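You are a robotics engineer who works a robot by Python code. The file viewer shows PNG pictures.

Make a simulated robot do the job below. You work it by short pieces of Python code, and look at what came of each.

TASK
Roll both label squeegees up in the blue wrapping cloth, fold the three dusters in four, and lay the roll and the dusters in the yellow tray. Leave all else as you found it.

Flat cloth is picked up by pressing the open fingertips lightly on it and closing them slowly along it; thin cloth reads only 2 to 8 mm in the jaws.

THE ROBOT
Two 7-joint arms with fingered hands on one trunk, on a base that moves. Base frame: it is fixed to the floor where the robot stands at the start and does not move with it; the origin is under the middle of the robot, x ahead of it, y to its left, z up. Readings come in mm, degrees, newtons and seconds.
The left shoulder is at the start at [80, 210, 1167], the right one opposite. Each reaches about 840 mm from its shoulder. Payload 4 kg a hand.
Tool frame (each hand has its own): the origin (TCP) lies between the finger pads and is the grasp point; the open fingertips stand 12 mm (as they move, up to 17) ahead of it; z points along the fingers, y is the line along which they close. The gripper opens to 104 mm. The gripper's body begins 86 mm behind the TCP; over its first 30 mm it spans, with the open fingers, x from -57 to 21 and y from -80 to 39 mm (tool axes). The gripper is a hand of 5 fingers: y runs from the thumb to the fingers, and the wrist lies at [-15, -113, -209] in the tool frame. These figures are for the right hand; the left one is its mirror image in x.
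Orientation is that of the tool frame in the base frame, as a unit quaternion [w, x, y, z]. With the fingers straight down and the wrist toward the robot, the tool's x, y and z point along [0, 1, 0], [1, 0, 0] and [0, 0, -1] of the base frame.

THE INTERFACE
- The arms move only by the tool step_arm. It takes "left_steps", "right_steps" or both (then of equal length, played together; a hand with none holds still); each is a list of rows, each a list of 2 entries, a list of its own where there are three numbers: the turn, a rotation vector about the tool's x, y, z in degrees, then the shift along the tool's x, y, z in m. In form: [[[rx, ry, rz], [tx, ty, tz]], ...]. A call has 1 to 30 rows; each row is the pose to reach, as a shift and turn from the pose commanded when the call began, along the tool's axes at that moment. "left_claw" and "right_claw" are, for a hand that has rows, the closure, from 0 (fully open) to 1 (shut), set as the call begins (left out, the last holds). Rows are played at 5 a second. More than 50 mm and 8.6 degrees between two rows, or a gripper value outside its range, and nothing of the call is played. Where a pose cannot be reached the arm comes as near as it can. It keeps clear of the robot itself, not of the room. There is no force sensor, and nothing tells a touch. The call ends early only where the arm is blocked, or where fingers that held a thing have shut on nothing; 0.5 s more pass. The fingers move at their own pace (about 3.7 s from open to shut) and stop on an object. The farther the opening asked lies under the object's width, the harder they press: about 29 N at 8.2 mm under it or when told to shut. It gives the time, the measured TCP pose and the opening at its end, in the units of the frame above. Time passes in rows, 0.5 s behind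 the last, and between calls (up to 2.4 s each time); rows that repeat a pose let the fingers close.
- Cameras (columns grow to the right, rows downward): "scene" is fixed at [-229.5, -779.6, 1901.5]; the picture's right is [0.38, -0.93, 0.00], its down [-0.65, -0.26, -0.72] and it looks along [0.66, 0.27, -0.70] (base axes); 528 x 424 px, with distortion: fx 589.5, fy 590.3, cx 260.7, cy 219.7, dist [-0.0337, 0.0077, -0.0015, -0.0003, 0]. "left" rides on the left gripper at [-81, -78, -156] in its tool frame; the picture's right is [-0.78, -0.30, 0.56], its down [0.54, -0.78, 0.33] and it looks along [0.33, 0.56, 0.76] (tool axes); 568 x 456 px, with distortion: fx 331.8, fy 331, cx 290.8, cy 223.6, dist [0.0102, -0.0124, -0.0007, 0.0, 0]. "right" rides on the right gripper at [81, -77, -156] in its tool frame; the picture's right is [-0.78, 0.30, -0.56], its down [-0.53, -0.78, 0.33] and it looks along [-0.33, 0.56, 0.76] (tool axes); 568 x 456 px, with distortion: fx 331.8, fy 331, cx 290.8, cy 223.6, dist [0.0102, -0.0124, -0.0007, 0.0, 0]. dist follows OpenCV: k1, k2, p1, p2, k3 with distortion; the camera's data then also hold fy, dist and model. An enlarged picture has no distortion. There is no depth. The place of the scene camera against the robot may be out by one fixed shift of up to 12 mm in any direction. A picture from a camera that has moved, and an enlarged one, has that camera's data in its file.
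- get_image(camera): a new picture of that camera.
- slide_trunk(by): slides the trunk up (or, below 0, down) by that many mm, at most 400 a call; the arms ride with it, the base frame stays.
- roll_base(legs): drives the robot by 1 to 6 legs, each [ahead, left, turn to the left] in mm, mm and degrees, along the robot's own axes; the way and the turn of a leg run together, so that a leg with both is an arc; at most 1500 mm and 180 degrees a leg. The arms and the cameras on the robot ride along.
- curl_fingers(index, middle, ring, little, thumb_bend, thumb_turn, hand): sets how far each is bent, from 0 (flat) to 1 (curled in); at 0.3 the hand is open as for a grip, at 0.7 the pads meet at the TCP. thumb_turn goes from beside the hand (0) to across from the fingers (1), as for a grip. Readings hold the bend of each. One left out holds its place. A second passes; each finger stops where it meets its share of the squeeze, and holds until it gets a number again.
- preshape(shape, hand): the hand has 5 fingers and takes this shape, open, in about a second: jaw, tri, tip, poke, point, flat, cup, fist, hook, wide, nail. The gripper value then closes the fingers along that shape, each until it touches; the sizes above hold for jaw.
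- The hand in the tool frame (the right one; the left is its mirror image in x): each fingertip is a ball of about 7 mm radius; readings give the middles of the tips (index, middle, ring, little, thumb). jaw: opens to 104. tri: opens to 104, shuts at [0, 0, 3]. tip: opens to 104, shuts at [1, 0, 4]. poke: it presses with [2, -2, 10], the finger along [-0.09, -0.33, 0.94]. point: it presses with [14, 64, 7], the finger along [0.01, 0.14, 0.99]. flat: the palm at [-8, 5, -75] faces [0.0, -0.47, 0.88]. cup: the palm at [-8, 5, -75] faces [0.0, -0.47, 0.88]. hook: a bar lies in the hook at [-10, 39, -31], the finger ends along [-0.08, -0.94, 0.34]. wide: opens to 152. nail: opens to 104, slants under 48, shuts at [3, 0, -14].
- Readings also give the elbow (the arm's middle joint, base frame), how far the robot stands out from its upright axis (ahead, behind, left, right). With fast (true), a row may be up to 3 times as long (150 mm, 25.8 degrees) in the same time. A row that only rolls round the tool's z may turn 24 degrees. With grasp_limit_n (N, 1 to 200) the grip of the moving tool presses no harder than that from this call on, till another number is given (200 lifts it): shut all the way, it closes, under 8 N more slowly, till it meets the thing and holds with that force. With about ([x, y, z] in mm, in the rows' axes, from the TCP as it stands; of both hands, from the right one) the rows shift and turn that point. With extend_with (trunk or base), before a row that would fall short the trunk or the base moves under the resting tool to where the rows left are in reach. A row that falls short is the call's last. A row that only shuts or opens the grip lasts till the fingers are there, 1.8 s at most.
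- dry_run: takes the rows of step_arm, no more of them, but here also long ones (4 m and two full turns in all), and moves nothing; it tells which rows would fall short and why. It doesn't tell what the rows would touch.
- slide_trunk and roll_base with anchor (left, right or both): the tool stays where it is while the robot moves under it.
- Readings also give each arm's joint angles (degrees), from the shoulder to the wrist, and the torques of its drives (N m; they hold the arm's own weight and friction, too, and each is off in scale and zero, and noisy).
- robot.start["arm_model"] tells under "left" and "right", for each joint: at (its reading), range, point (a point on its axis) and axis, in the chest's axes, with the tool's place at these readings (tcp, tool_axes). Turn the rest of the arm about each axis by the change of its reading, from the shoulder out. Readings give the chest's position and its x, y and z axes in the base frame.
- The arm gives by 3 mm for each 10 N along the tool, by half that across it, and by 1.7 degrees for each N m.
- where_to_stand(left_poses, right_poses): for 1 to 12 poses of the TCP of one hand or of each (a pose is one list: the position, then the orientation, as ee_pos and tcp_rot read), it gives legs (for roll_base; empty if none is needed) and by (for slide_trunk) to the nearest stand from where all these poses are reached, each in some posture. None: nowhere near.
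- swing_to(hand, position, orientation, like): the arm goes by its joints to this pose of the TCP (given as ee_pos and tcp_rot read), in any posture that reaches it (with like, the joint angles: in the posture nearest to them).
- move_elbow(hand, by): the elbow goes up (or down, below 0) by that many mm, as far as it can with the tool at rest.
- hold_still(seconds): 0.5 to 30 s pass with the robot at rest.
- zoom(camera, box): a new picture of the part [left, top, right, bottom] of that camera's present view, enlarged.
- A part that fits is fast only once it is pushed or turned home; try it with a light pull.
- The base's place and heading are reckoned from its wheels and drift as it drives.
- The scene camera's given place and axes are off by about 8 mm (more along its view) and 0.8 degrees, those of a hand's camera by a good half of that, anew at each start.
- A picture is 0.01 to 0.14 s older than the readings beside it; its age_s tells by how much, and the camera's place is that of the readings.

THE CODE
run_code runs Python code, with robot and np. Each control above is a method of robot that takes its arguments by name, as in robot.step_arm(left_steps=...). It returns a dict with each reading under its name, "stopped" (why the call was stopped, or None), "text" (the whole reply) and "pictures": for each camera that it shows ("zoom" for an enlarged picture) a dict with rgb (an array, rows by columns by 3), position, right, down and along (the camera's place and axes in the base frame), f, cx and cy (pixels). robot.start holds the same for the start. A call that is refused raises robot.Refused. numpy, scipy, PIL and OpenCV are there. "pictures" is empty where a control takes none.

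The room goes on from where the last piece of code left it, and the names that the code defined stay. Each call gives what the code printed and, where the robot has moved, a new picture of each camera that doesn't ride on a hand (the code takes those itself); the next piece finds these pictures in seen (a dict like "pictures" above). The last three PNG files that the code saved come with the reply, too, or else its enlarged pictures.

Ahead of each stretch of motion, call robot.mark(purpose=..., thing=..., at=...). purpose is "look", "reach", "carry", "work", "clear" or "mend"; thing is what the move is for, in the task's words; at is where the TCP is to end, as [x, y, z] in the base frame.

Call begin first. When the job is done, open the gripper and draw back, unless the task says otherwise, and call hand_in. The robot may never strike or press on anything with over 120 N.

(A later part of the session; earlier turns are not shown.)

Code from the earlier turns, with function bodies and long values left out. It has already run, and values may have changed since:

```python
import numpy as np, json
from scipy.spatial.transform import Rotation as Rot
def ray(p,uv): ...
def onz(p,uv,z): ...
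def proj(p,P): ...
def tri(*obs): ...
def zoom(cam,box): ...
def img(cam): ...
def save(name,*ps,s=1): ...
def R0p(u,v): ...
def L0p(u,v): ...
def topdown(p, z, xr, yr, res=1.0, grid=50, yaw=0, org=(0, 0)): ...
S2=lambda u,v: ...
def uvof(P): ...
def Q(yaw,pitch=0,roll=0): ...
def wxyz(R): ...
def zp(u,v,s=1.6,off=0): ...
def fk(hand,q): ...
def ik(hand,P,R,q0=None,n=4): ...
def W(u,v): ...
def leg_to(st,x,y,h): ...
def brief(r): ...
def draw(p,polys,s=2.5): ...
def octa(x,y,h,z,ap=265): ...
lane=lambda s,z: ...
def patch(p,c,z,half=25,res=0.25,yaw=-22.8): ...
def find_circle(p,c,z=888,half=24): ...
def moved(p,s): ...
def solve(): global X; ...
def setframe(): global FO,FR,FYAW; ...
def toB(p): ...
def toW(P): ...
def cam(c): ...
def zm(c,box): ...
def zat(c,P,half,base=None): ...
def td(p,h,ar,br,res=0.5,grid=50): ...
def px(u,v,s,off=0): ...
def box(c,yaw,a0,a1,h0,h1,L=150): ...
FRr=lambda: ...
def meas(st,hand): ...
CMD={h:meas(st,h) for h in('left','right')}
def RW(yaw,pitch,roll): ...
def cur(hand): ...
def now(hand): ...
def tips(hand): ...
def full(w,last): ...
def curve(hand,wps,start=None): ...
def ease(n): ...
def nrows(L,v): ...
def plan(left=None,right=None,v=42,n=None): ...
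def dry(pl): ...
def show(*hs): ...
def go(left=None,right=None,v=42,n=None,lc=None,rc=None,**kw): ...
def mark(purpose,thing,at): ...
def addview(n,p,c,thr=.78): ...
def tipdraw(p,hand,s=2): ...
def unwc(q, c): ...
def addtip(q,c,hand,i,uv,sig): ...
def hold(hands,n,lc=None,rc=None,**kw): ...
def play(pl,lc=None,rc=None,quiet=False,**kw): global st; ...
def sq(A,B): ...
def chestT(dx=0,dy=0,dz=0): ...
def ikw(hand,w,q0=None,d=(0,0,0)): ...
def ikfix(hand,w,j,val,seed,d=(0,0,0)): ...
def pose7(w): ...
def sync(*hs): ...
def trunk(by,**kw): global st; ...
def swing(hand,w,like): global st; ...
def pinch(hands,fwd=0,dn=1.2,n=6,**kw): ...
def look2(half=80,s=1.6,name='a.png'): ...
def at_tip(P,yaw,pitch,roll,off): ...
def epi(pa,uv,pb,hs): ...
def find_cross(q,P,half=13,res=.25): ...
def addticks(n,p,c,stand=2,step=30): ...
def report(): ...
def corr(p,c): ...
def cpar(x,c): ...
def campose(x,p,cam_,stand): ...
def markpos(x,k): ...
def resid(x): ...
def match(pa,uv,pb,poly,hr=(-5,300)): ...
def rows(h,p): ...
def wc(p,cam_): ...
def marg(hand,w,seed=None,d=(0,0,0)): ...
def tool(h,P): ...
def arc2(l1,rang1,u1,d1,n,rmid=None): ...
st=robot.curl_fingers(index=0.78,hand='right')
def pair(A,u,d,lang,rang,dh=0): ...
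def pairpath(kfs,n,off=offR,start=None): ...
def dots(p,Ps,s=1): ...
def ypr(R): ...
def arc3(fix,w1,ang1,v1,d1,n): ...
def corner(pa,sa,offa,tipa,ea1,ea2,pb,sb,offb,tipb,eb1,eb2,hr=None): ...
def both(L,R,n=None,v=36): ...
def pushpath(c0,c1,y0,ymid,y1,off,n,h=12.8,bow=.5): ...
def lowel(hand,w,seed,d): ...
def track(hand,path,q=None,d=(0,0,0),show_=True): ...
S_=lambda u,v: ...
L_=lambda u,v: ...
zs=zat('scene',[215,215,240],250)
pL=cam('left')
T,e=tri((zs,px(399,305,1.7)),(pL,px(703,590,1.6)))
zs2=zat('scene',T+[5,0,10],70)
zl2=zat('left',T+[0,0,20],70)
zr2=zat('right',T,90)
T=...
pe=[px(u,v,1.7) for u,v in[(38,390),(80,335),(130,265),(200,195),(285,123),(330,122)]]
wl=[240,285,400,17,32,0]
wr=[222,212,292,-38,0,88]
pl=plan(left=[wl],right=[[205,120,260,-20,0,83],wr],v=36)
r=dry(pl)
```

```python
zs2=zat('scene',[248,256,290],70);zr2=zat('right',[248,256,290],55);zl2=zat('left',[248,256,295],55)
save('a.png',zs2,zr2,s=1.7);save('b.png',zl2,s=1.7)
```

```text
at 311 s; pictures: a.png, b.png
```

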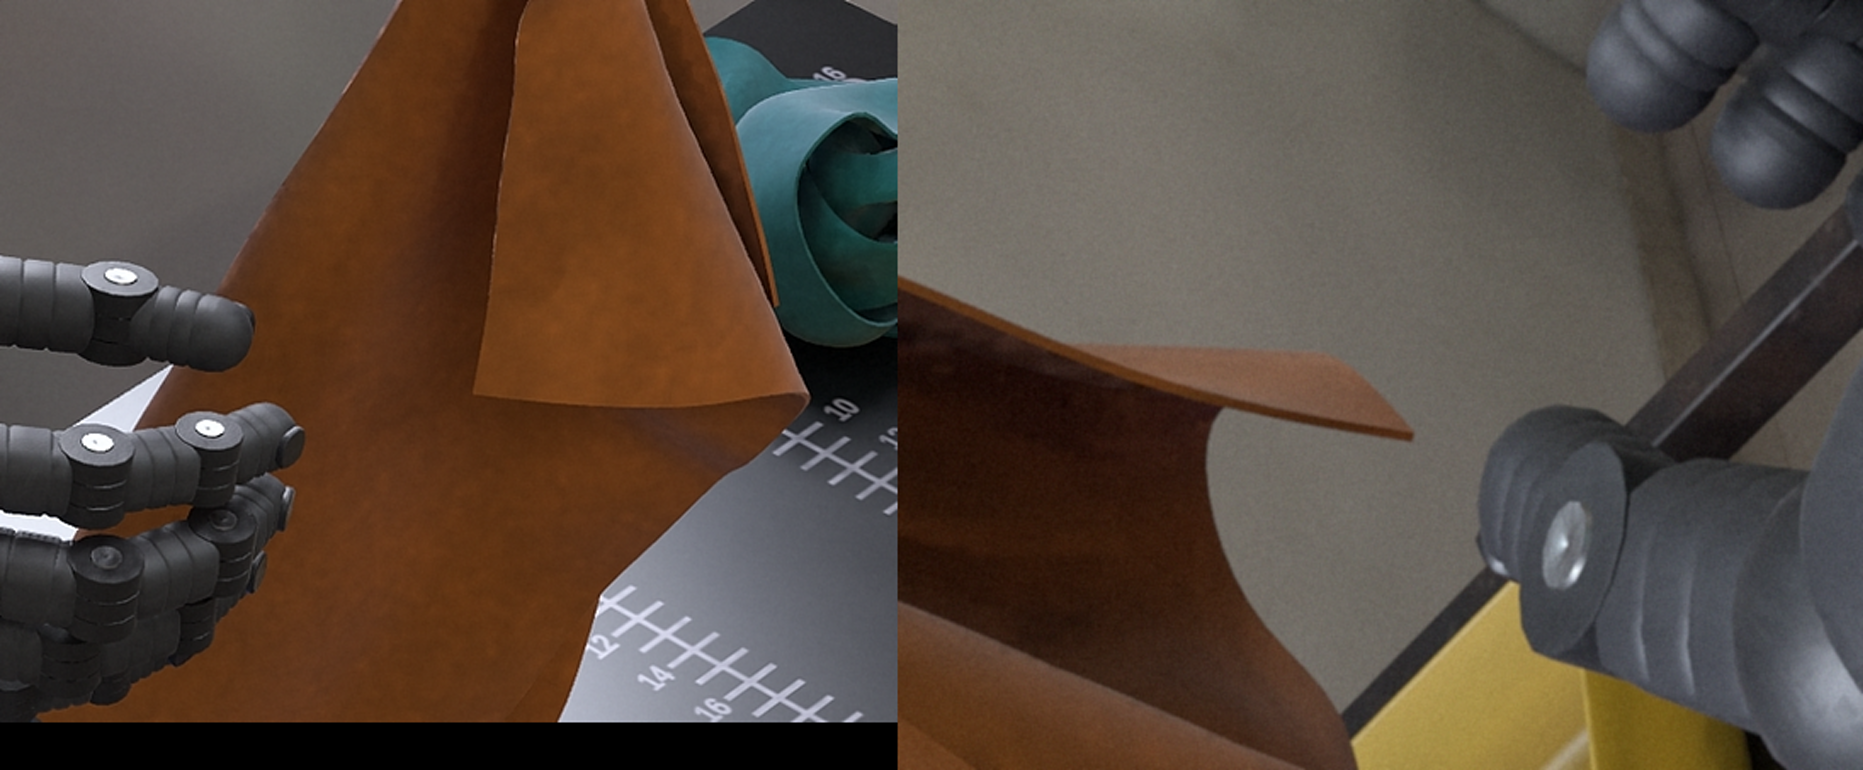

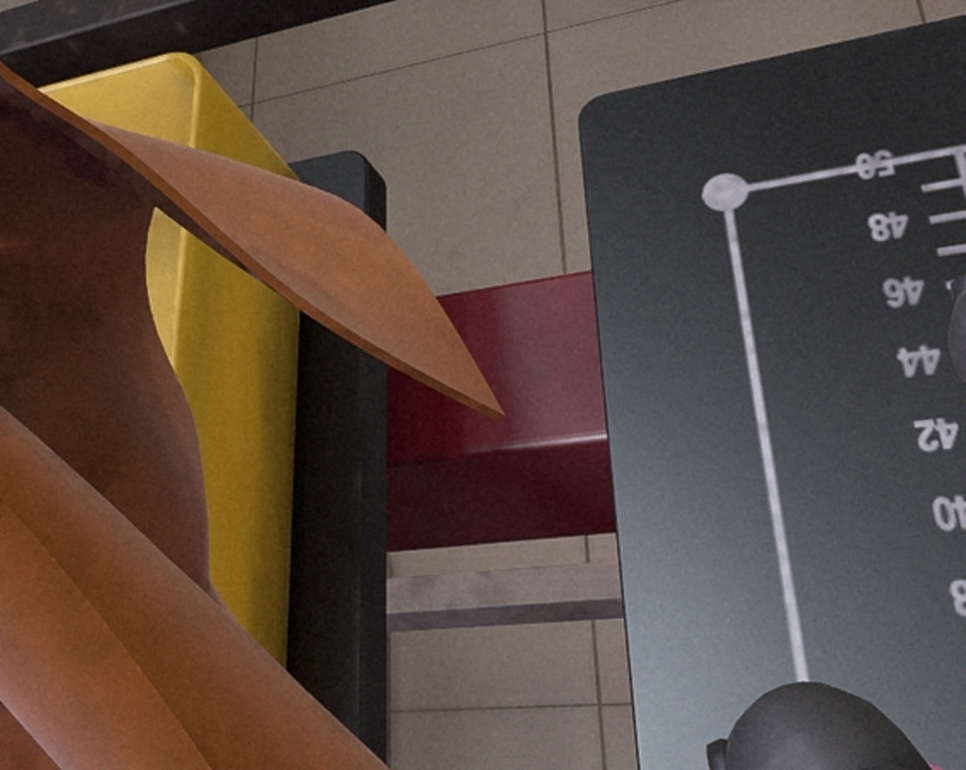

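```python
T,ed=corner(zs2,1.7,0,(474,394),[(486,320),(492,250)],[(540,400),(620,406),(700,405)],
            zl2,1.7,0,(503,415),[(400,362),(310,312),(220,245),(140,170)],[(450,322),(390,238),(350,203),(280,175),(180,145)])
T,e=tri((zs2,px(474,394,1.7)),(zr2,px(1413,436,1.7,897.6)),(zl2,px(503,415,1.7)));print(T,e)
un=lambda v:np.array(v,float)/np.linalg.norm(v)
e1=un(ed[0][0]-T);e2=un(ed[1][1]-T);print(e1,e2)
Gp=T+9*e1+15*e2;wr=at_tip(Gp,-48,0,88,[0,0,3]);print(wr,marg('right',list(wr)))
zdir=RW(*wr[3:]).apply([0,0,1])
pl=plan(right=[wr-np.r_[zdir*28,0,0,0],wr],v=24)
r=dry(pl)
if 'short' not in r['text'] and max(e)<2.5:
    mark('reach','orange duster',wr)
    play(pl)
    z1=zat('right',now('right')[:3],45);z2=zat('scene',now('right')[:3],60)
    save('a.png',z1,z2,s=1.6)
```

```text
tip [252.  259.5 283.2] [0.5, 0.5]
e1 [249.9 264.3 299.2] [-2.   4.8 16. ] 0.3
e1 [247.3 267.3 314.2] [-4.6  7.8 31. ] 0.4
e2 [265.6 265.1 286.2] [13.7  5.5  3. ] 0.5
e2 [279.7 274.3 287.2] [27.8 14.7  4. ] 0.8
e2 [290.7 287.7 286.2] [38.7 28.2  3. ] 0.4
[251.4 260.6 282. ] [0.6, 1.2, 1.4]
[-0.1  0.2  1. ] [0.9 0.4 0.2]
[261.8 266.9 293.4 -48.    0.   88. ] (32, array([ 15.,  21., -56., 110., -44., -56., 140.]), array([-113.,    7.,  117.]))
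every row is in reach
right fingertips at the last pose, as now bent (base frame): [[765.0, -560.0, 1181.0], [764.0, -560.0, 1164.0], [763.0, -556.0, 1148.0], [756.0, -545.0, 1132.0], [806.0, -544.0, 1175.0]]
t=312.6 right now [262.2 267.3 292.6 -49.3  -1.2  87.8] err [ 0.4  0.3 -0.8] open 29.0
at 313 s; pictures: scene, a.png
```

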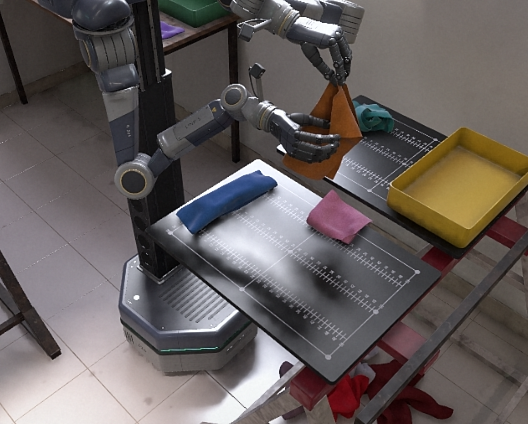

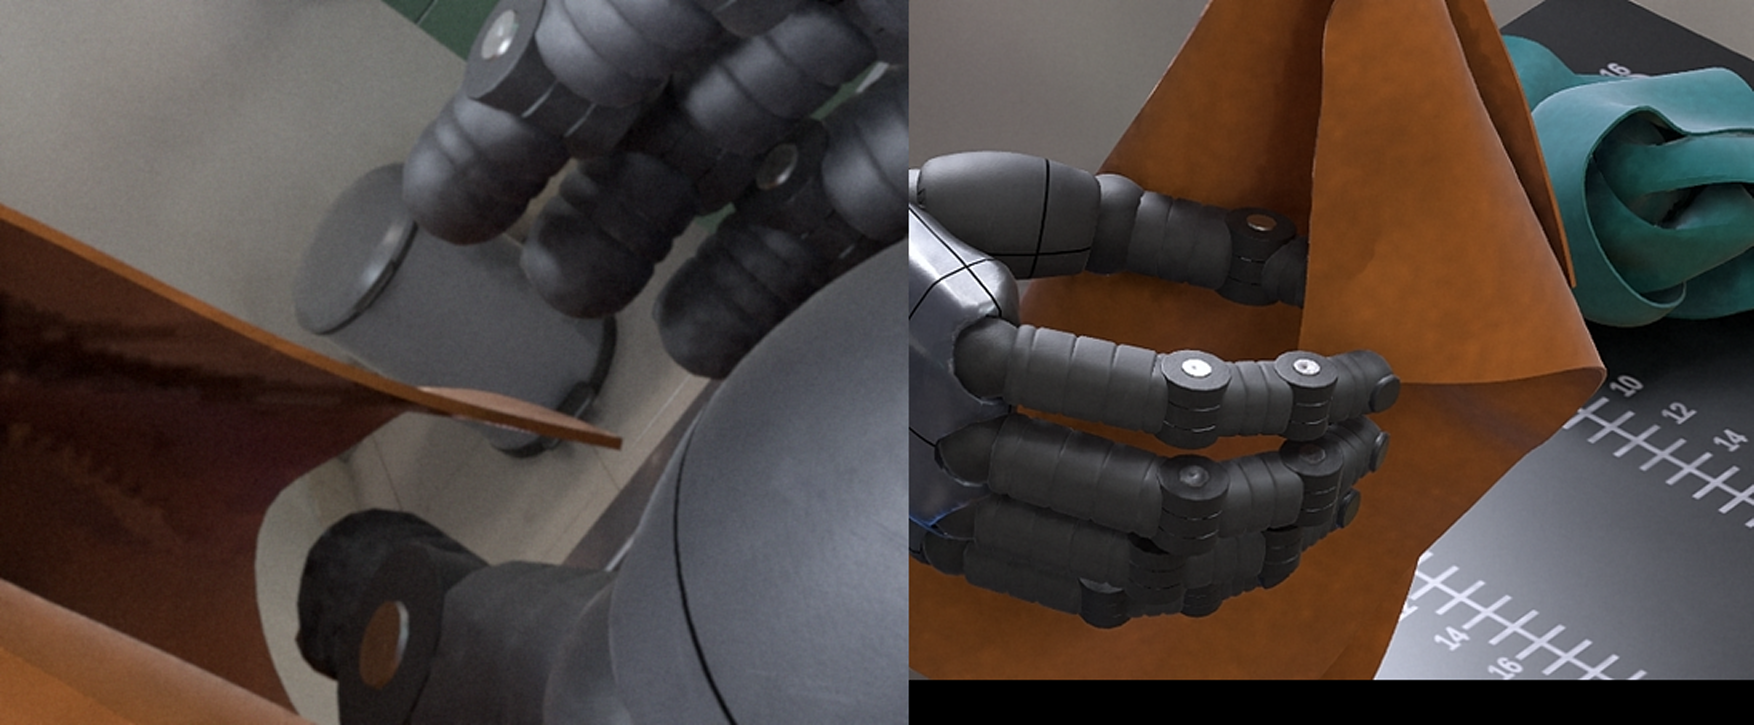

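```python
SPH=[([-15,0,-2],24),([-12,28,-28],26),([-35,25,-35],24),([-12,22,-65],30),([0,-32,-35],16),([0,-42,-70],22),([-15,-18,-100],38),([-15,-65,-150],42),([-15,-113,-209],52),([81,-77,-160],28),([45,-80,-165],18)]
def spheres(h,w):
    P_=np.array([s[0] for s in SPH],float)
    if h=='left': P_[:,0]*=-1
    return np.array(w[:3])+RW(*w[3:6]).apply(P_),np.array([s[1] for s in SPH])
def clear(pl):
    n=len(next(iter(pl.values())));out=[]
    for i in range(n):
        a_,ra=spheres('left',pl['left'][i] if 'left' in pl else cur('left'));b_,rb=spheres('right',pl['right'][i] if 'right' in pl else cur('right'))
        out.append((np.linalg.norm(a_[:,None]-b_[None],axis=2)-ra[:,None]-rb[None]).min())
    return np.round(out)
from contextlib import contextmanager
@contextmanager
def as_if(**ws):
    old=dict(CMD)
    for h_,w_ in ws.items(): CMD[h_]=(toB(np.array(w_[:3],float)),FRr()*RW(*w_[3:6]))
    try: yield
    finally: CMD.update(old)
l1=[222,190,400,-20,38,0];r1=[232,155,302,-30,0,78]
p1_=plan(left=[l1],right=[r1],n=9);print(clear(p1_),np.linalg.norm(p1_['left'][:,:3]-p1_['right'][:,:3],axis=1))
with as_if(left=l1,right=r1):
    l2=[205,330,165,0,0,-82];r2=[215,120,400,15,28,0]
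    P2=plan(left=[[205,260,400,-20,32,-10],[200,330,300,-10,15,-45],l2],right=[[230,135,310,-22,2,70],[222,118,355,-5,14,38],r2],v=42)
p2_={'left':np.vstack([l1,l1,P2['left']]),'right':np.vstack([r1,r1,P2['right']])};print(clear(p2_))
q,_=track('left',np.vstack([p1_['left'],p2_['left']]));q,_=track('right',np.vstack([p1_['right'],p2_['right']]))
r=dry({h_:np.vstack([p1_[h_],p2_[h_]]) for h_ in p1_})
```

```text
[51. 52. 47. 38. 38. 45. 56. 65. 70.] [110.  109.3 108.4 107.4 106.5 105.7 105.1 104.7 104.5]
[ 70.  70.  84. 100. 127. 144. 157. 168. 179. 190. 199. 208. 221. 236.
 255. 273. 286. 292.]
left lowest elbow [-201.  533.  109.] last [-201.  533.  109.] [ 52.  17. -52.  90.  89. -57.  11.]
right lowest elbow [-143.  -26.  115.] last [ -13. -183.  351.] [ 50.  83. -50. 120.  53. -85.  44.]
every row is in reach
left fingertips at the last pose, as now bent (base frame): [[855.0, -524.0, 1055.0], [859.0, -520.0, 1036.0], [867.0, -520.0, 1021.0], [878.0, -528.0, 1008.0], [861.0, -512.0, 1049.0]]
right fingertips at the last pose, as now bent (base frame): [[668.0, -473.0, 1288.0], [651.0, -472.0, 1289.0], [635.0, -468.0, 1292.0], [620.0, -463.0, 1304.0], [666.0, -433.0, 1269.0]]
at 314 s; pictures: scene
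```

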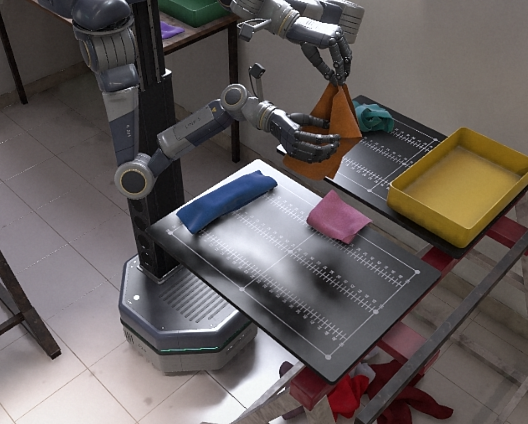

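```python
mark('work','orange duster',r2)
hold(['right'],6,rc=1,grasp_limit_n=14);print(st['right_fingertips'])
play(p1_)
p2_={'left':np.vstack([l1,l1,l1,P2['left']]),'right':np.vstack([r1,r1,r1,P2['right']])}
play(p2_,lc=.7)
print(st['left_joint angles'],toW(st['left_elbow']),st['right_joint angles'],toW(st['right_elbow']))
```

```text
t=317.2 right now [261.5 267.1 292.3 -49.6  -1.7  87.7] err [-0.2  0.2 -1.1] open 0.0
[[5.9, 4.0, 4.3], [-9.5, -2.6, 2.6], [-27.0, 0.4, 0.2], [-42.2, 2.3, -11.4], [-1.5, -5.5, 2.7]]
t=319.6 left now [221.1 191.1 400.8 -20.   38.3   0.1] err [-0.9  1.1  0.8] open 0.0
t=319.6 right now [232.2 155.2 301.3 -31.2  -1.4  77.9] err [ 0.2  0.2 -0.7] open 0.0
t=325.3 left now [205.2 329.7 166.   -0.9   0.8 -82. ] err [ 0.2 -0.3  1. ] open 30.6
t=325.3 right now [215.3 120.4 399.6  15.2  27.6   0.1] err [ 0.3  0.4 -0.4] open 0.0
[47.8, 15.1, -45.8, 89.6, 87.4, -59.4, 10.6] [-202.   519.8  109.4] [58.1, 94.6, -58.5, 119.9, 59.6, -73.5, 52.1] [ -45.8 -213.2  416.4]
at 325 s; pictures: scene
```

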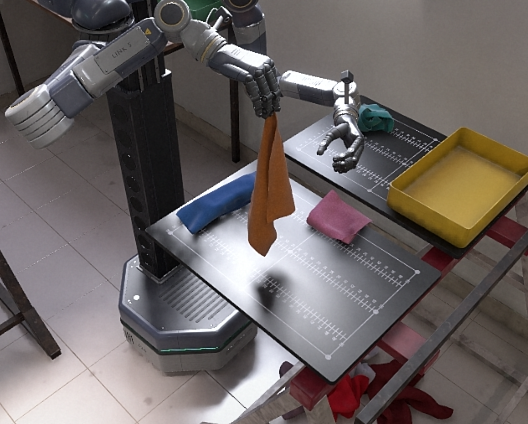

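```python
zs=zat('scene',[215,120,220],260);pL=cam('left');pR=cam('right')
save('a.png',zs,s=1.7);save('b.png',pL,pR,s=1.6)
```

```text
at 327 s; pictures: a.png, b.png
```

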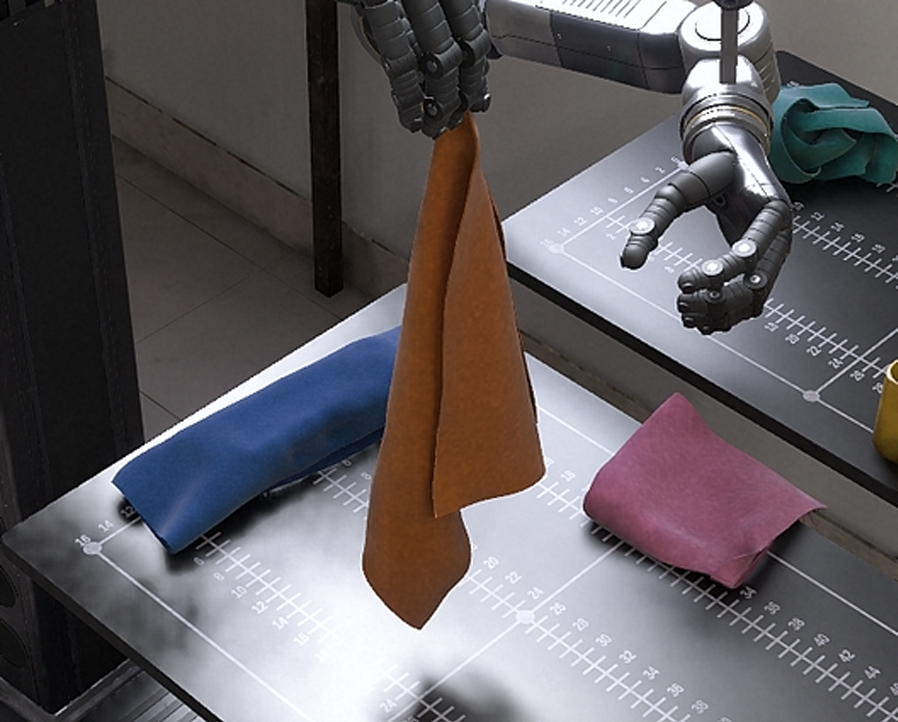

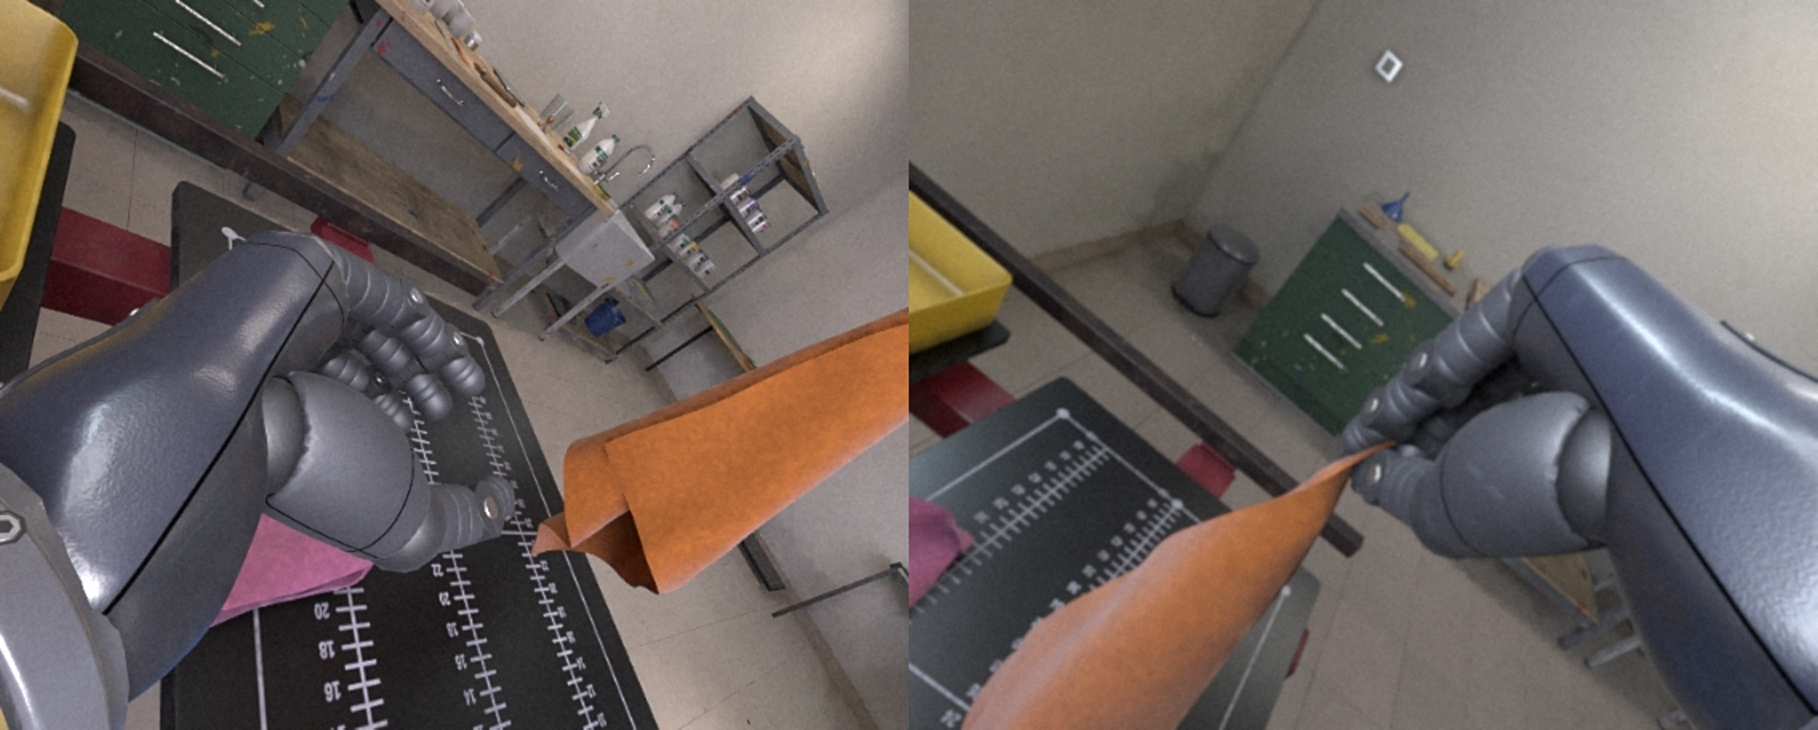

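```python
zs2=zat('scene',[220,130,160],120);zl2=zat('left',[215,135,150],100)
save('a.png',zs2,zl2,s=1.7)
zr2=zm('right',[0,250,300,456]);save('b.png',zr2,s=1.7)
```

```text
at 328 s; pictures: a.png, b.png
```

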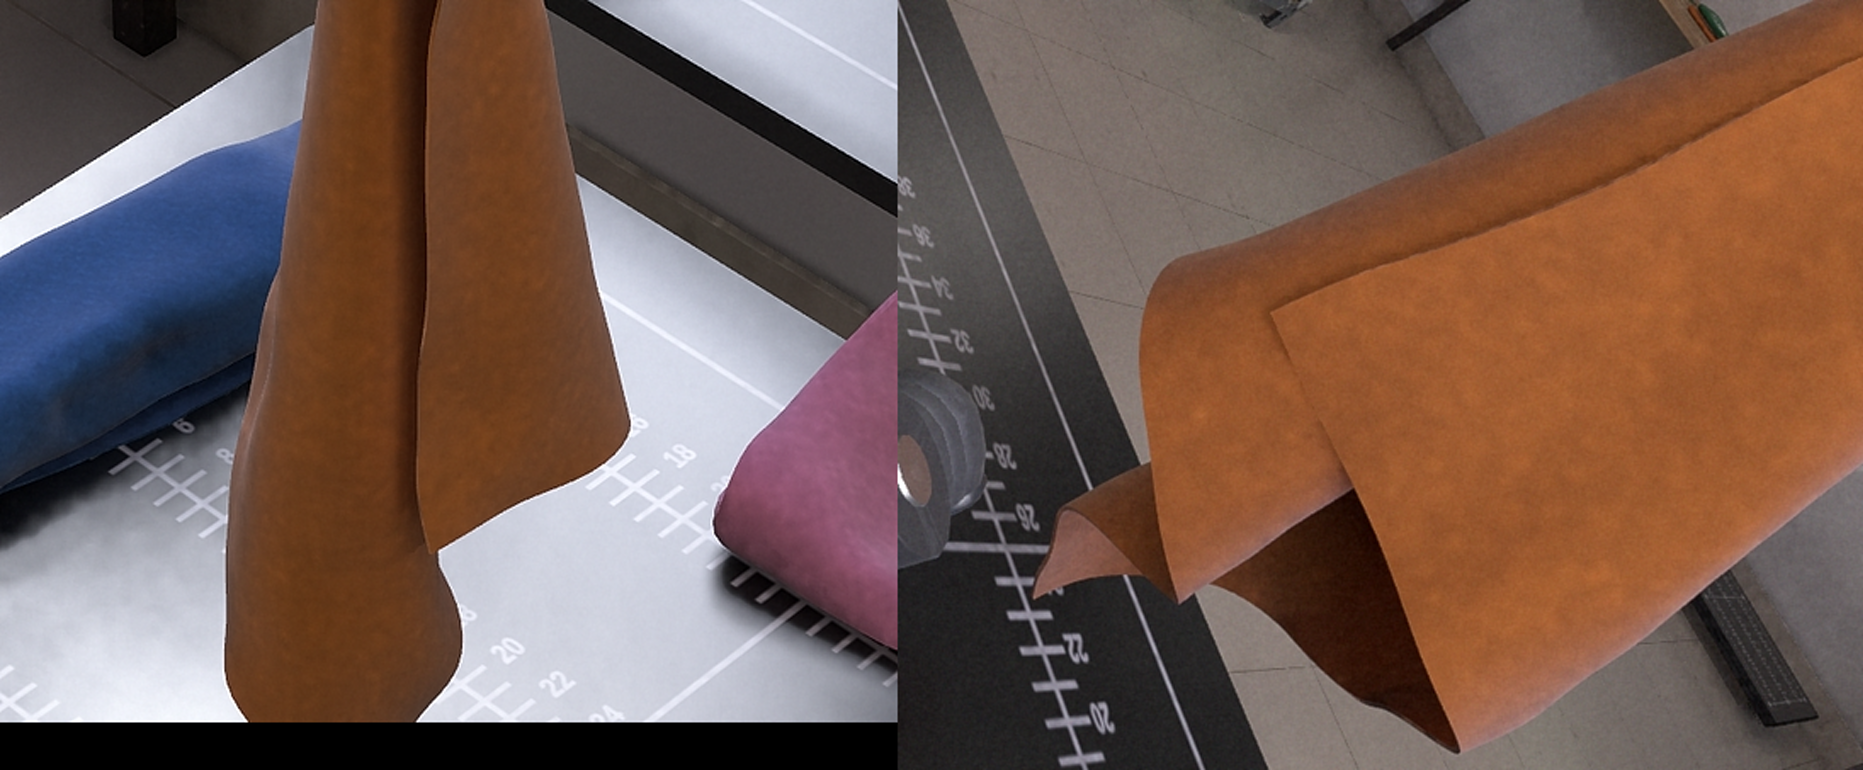

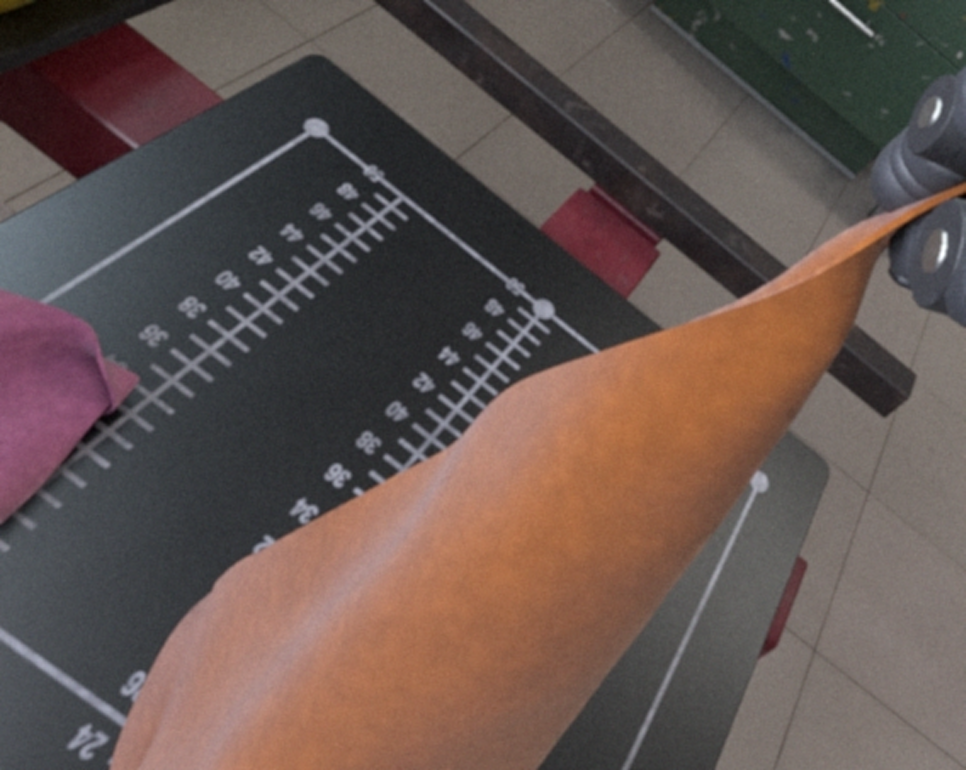

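```python
obs2=(zl2,px(1270,313,1.7,897.6));Rold=now('right').copy()
o_,d_=ray(*obs2);print([np.round(o_+d_*t) for t in (340,360,380,400)])
wr=[190,120,405,80,28,0];wl=[212,225,140,-22,0,-86]
print(marg('right',wr),marg('left',wl))
pl=plan(left=[wl],right=[wr],v=36);print(clear(pl))
r=dry(pl)
if 'short' not in r['text']:
    mark('reach','orange duster',wl)
    play(pl)
    print(st['right_joint angles'],toW(st['right_elbow']),toW(st['left_elbow']))
```

```text
[array([228., 172., 149.]), array([234., 154., 142.]), array([241., 136., 135.]), array([247., 118., 128.])]
(33, array([ 54.,  81., -48.,  85., 122., -82., -40.]), array([ -28., -192.,  341.])) (49, array([ 26.,  34., -52.,  63., 115., -59.,  -6.]), array([-101.,  552.,  146.]))
[291. 288. 284. 279. 275. 271. 267. 264. 261. 258. 256. 255. 255.]
every row is in reach
left fingertips at the last pose, as now bent (base frame): [[743.0, -501.0, 1029.0], [744.0, -501.0, 1012.0], [748.0, -505.0, 996.0], [756.0, -516.0, 981.0], [776.0, -468.0, 1023.0]]
right fingertips at the last pose, as now bent (base frame): [[682.0, -427.0, 1285.0], [669.0, -438.0, 1284.0], [659.0, -452.0, 1287.0], [648.0, -464.0, 1299.0], [671.0, -428.0, 1283.0]]
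t=330.9 left now [211.6 224.5 140.2 -24.2   2.3 -85.8] err [-0.4 -0.5  0.2] open 30.6
t=330.9 right now [190.7 120.2 404.9  80.2  27.7   0.3] err [ 0.7  0.2 -0.1] open 0.0
[51.8, 79.6, -45.8, 85.0, 119.4, -84.2, -37.8] [ -21.9 -186.5  333.4] [-108.7  539.6  139.4]
at 331 s; pictures: scene
```

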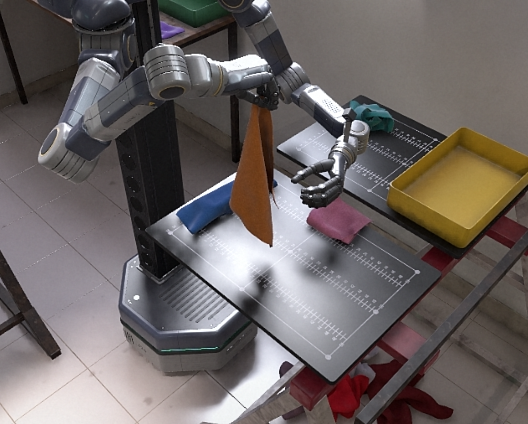

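```python
zs3=zat('scene',[185,140,160],120);zl3=zat('left',[180,145,150],90)
save('a.png',zs3,zl3,s=1.7)
```

```text
at 333 s; pictures: a.png
```

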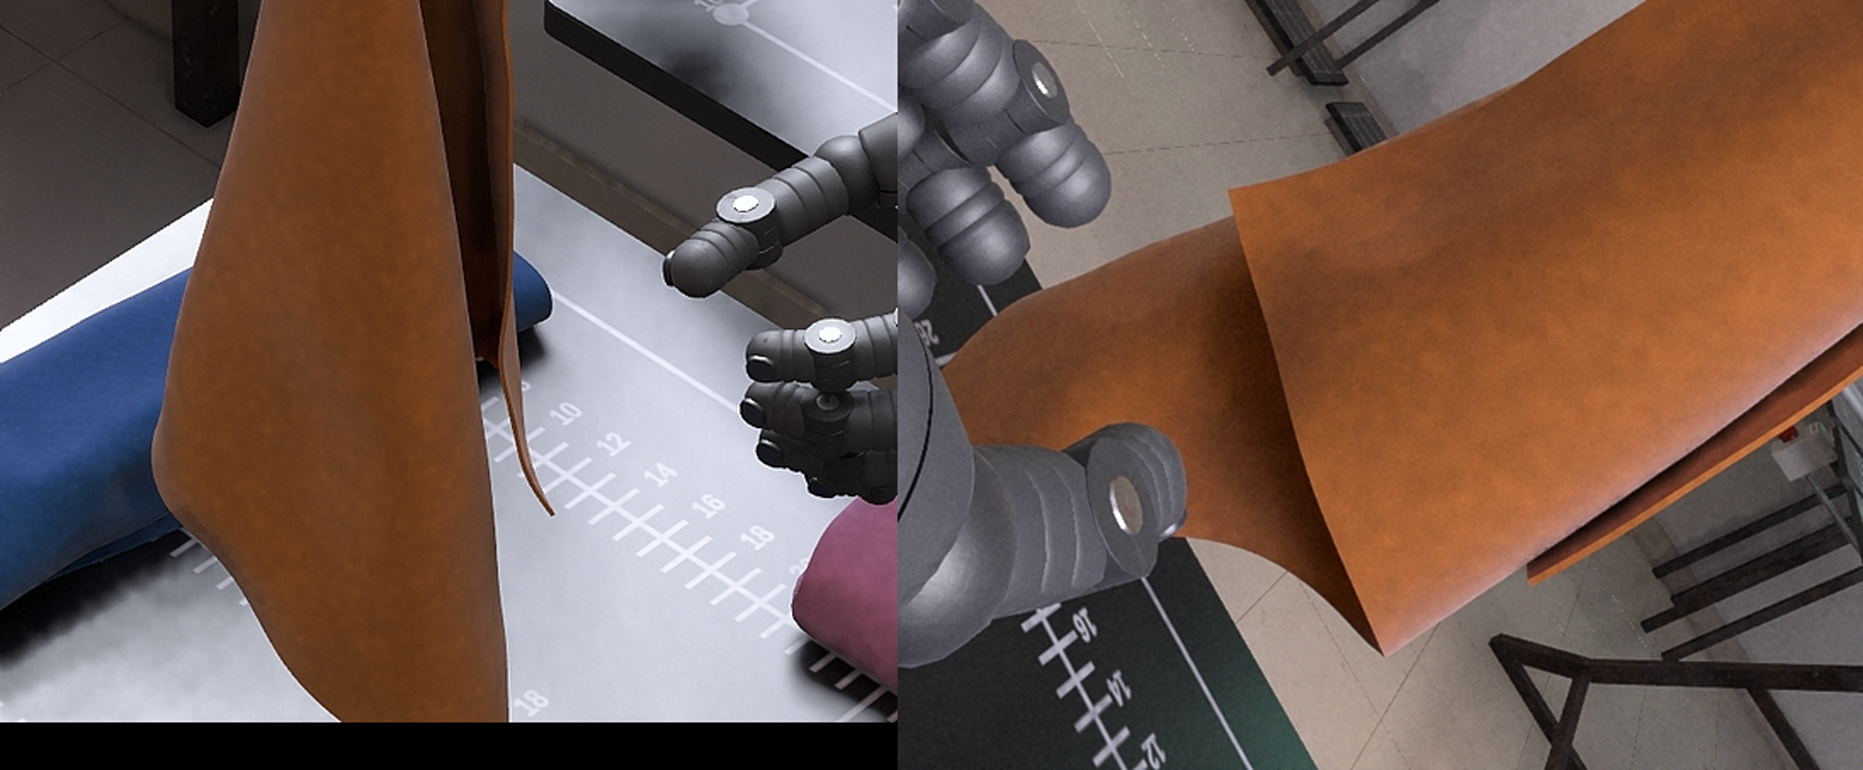

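```python
def moved_cam(p,w0,w1):
    "the picture p as if it had ridden with the hanging cloth from hand pose w0 to w1 (yaw only)"
    Rz=Rot.from_euler('z',w1[3]-w0[3],degrees=True);q=dict(p)
    q['position']=np.array(w1[:3])+Rz.apply(p['position']-np.array(w0[:3]))
    for k in('right','down','along'): q[k]=Rz.apply(p[k])
    return q
Rn=now('right');zl2m=moved_cam(zl2,Rold,Rn);zs2m=moved_cam(zs2,Rold,Rn)
print('wing1',tri((zs3,px(553,515,1.7)),(zl3,px(1228,189,1.7,897.6))),tri((zs2m,px(430,555,1.7)),(zl3,px(1228,189,1.7,897.6))))
print('wing2',tri((zl2m,px(1270,313,1.7,897.6)),(zl3,px(1530,583,1.7,897.6))))
print('fold',tri((zs3,px(490,360,1.7)),(zl3,px(1383,655,1.7,897.6))),tri((zl2m,px(1180,603,1.7,897.6)),(zl3,px(1383,655,1.7,897.6))))
print('fold2',tri((zs3,px(155,470,1.7)),(zl2m,px(1460,750,1.7,897.6))))
z1=zm('left',[350,240,500,360]);save('a.png',z1,s=1.6);save('b.png',cam('left'),cam('right'),s=1.6)
```

```text
wing1 (array([229.3, 132.1, 140. ]), [0.3, 0.3]) (array([229.2, 138. , 141. ]), [1.4, 1.4])
wing2 (array([140.4, 154.8, 157.3]), [0.6, 0.6])
fold (array([153.5, 177.9, 129.6]), [10.7, 10.7]) (array([131.9, 117.5, 110.4]), [0.8, 0.8])
fold2 (array([141.7,  69.7, 139.1]), [0.9, 0.9])
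at 333 s; pictures: a.png, b.png
```

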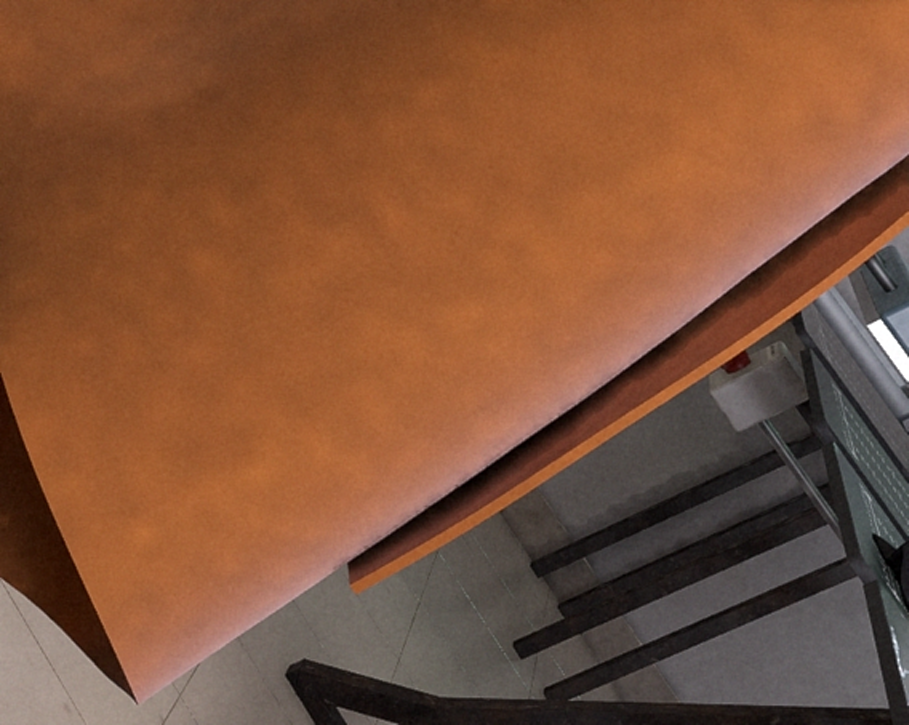

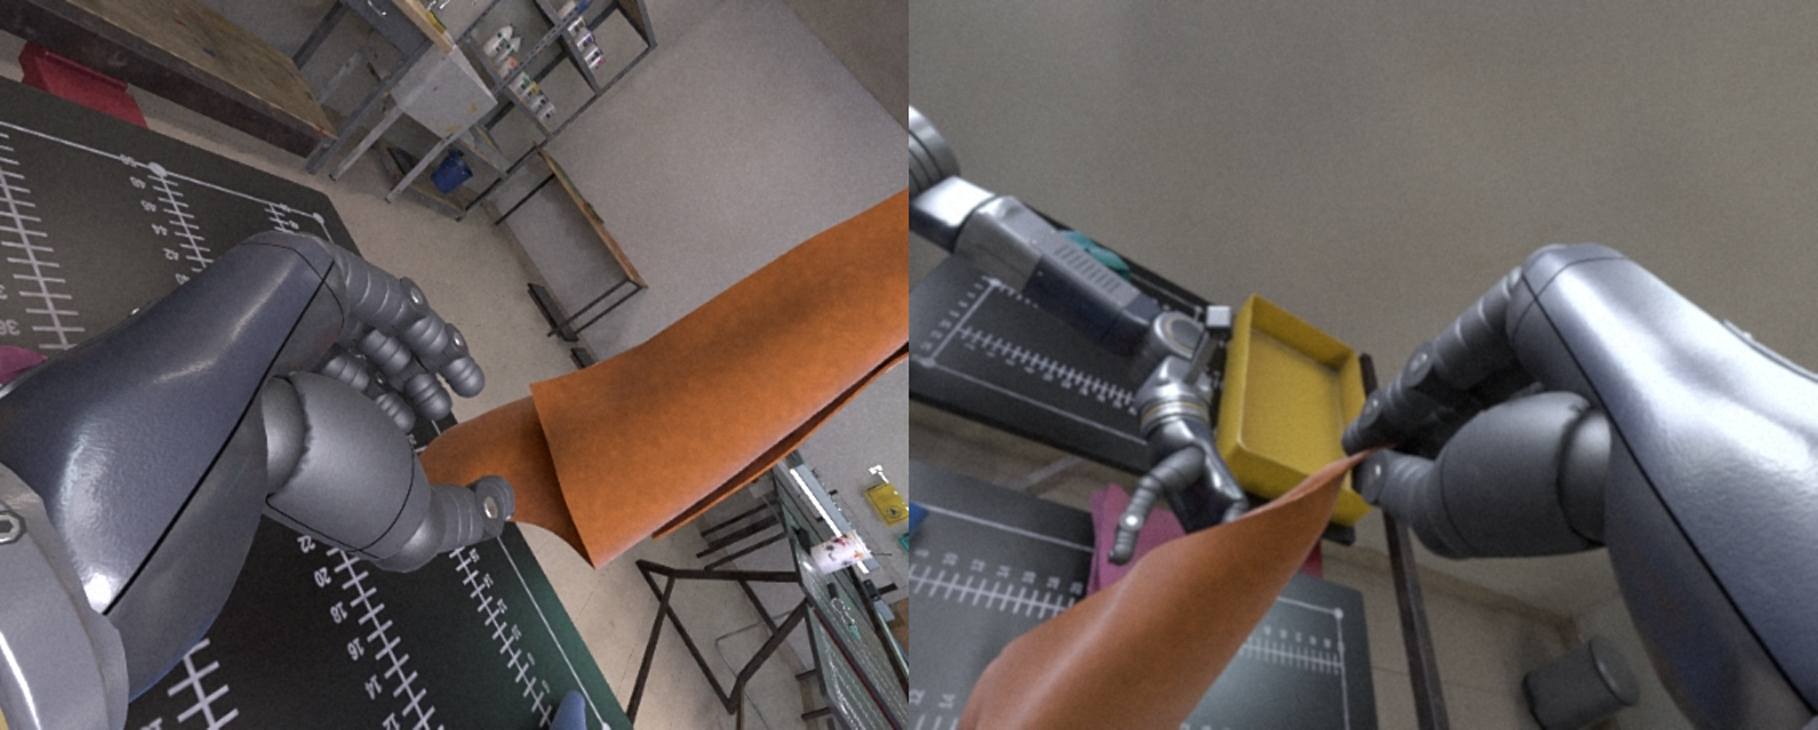

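```python
import inspect
print(cur('left'),cur('right'))
ps=cam('scene'); pl_=cam('left'); pr_=cam('right')
save('a.png',ps,s=1.7)
save('b.png',pl_,pr_,s=1.6)
```

```text
[212. 225. 140. -22.   0. -86.] [190. 120. 405.  80.  28.   0.]
at 333 s; pictures: a.png, b.png
```

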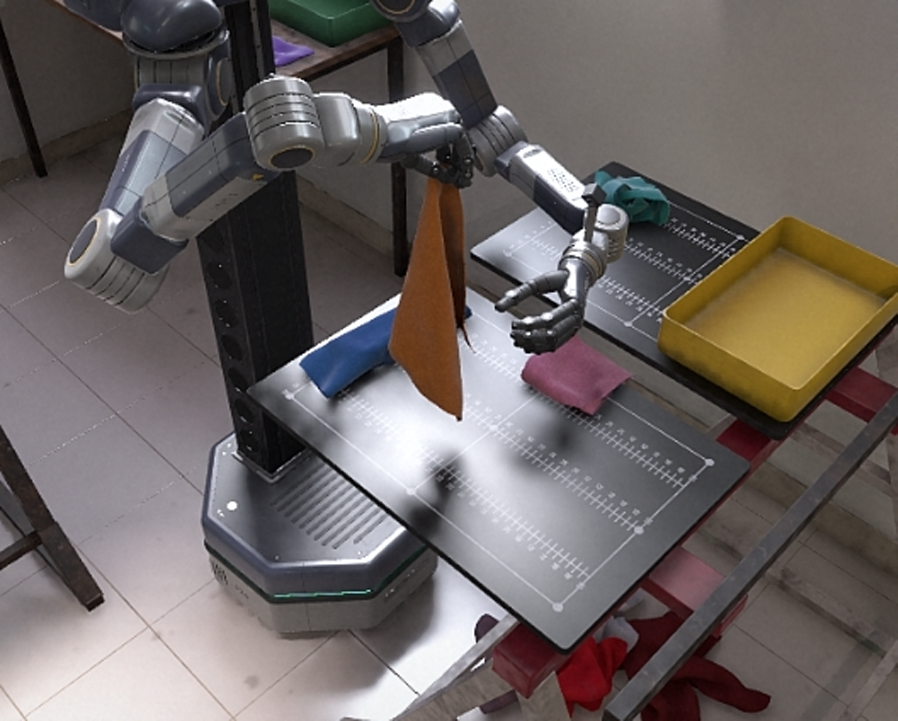

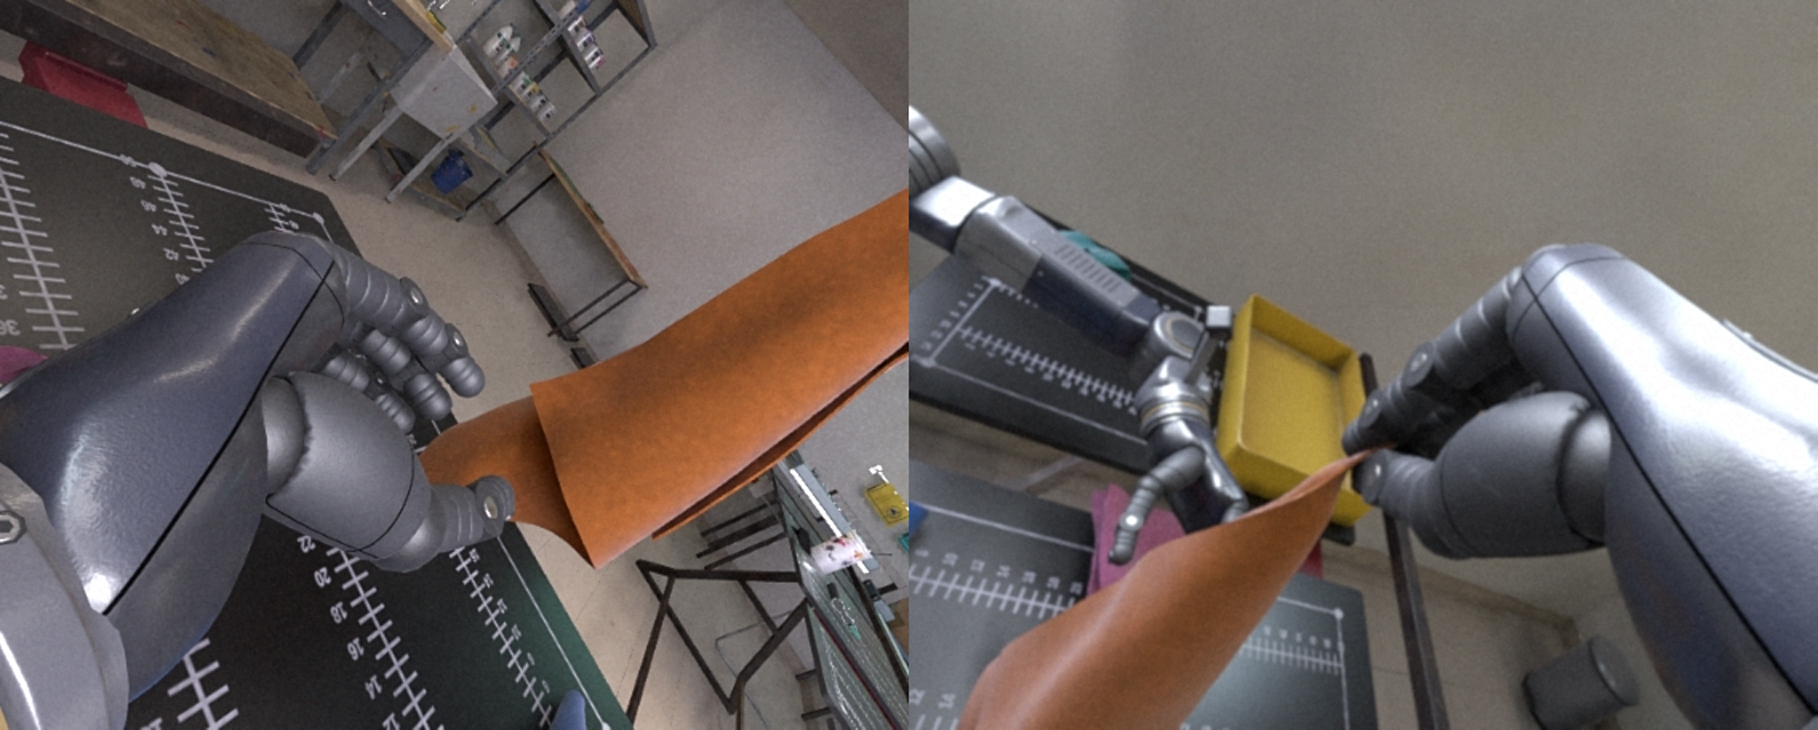

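```python
z1=zat('scene',[165,125,150],90); z2=zat('left',[160,140,150],70)
save('a.png',dots(z1,[[140,155,157],[229,133,140],[142,70,139]]),dots(z2,[[140,155,157],[229,133,140]]),s=1.6)
z3=zat('right',[170,120,200],140)
save('b.png',z3,s=1.6)
print(tips('left'),tips('right'))
print(pl_['position'],pr_['position'])
```

```text
[[230.8 211.9 146.8]
 [231.3 214.  129.2]
 [233.2 217.4 112.9]
 [240.8 228.8  97.8]
 [189.1 230.9 139.8]] [[186.4 127.7 402.2]
 [201.  119.7 401.4]
 [217.3 116.1 404.8]
 [231.7 109.8 415.9]
 [191.  117.1 401.2]]
[192.7 393.6 231. ] [ 90.7  -1.2 501.7]
at 333 s; pictures: a.png, b.png
```

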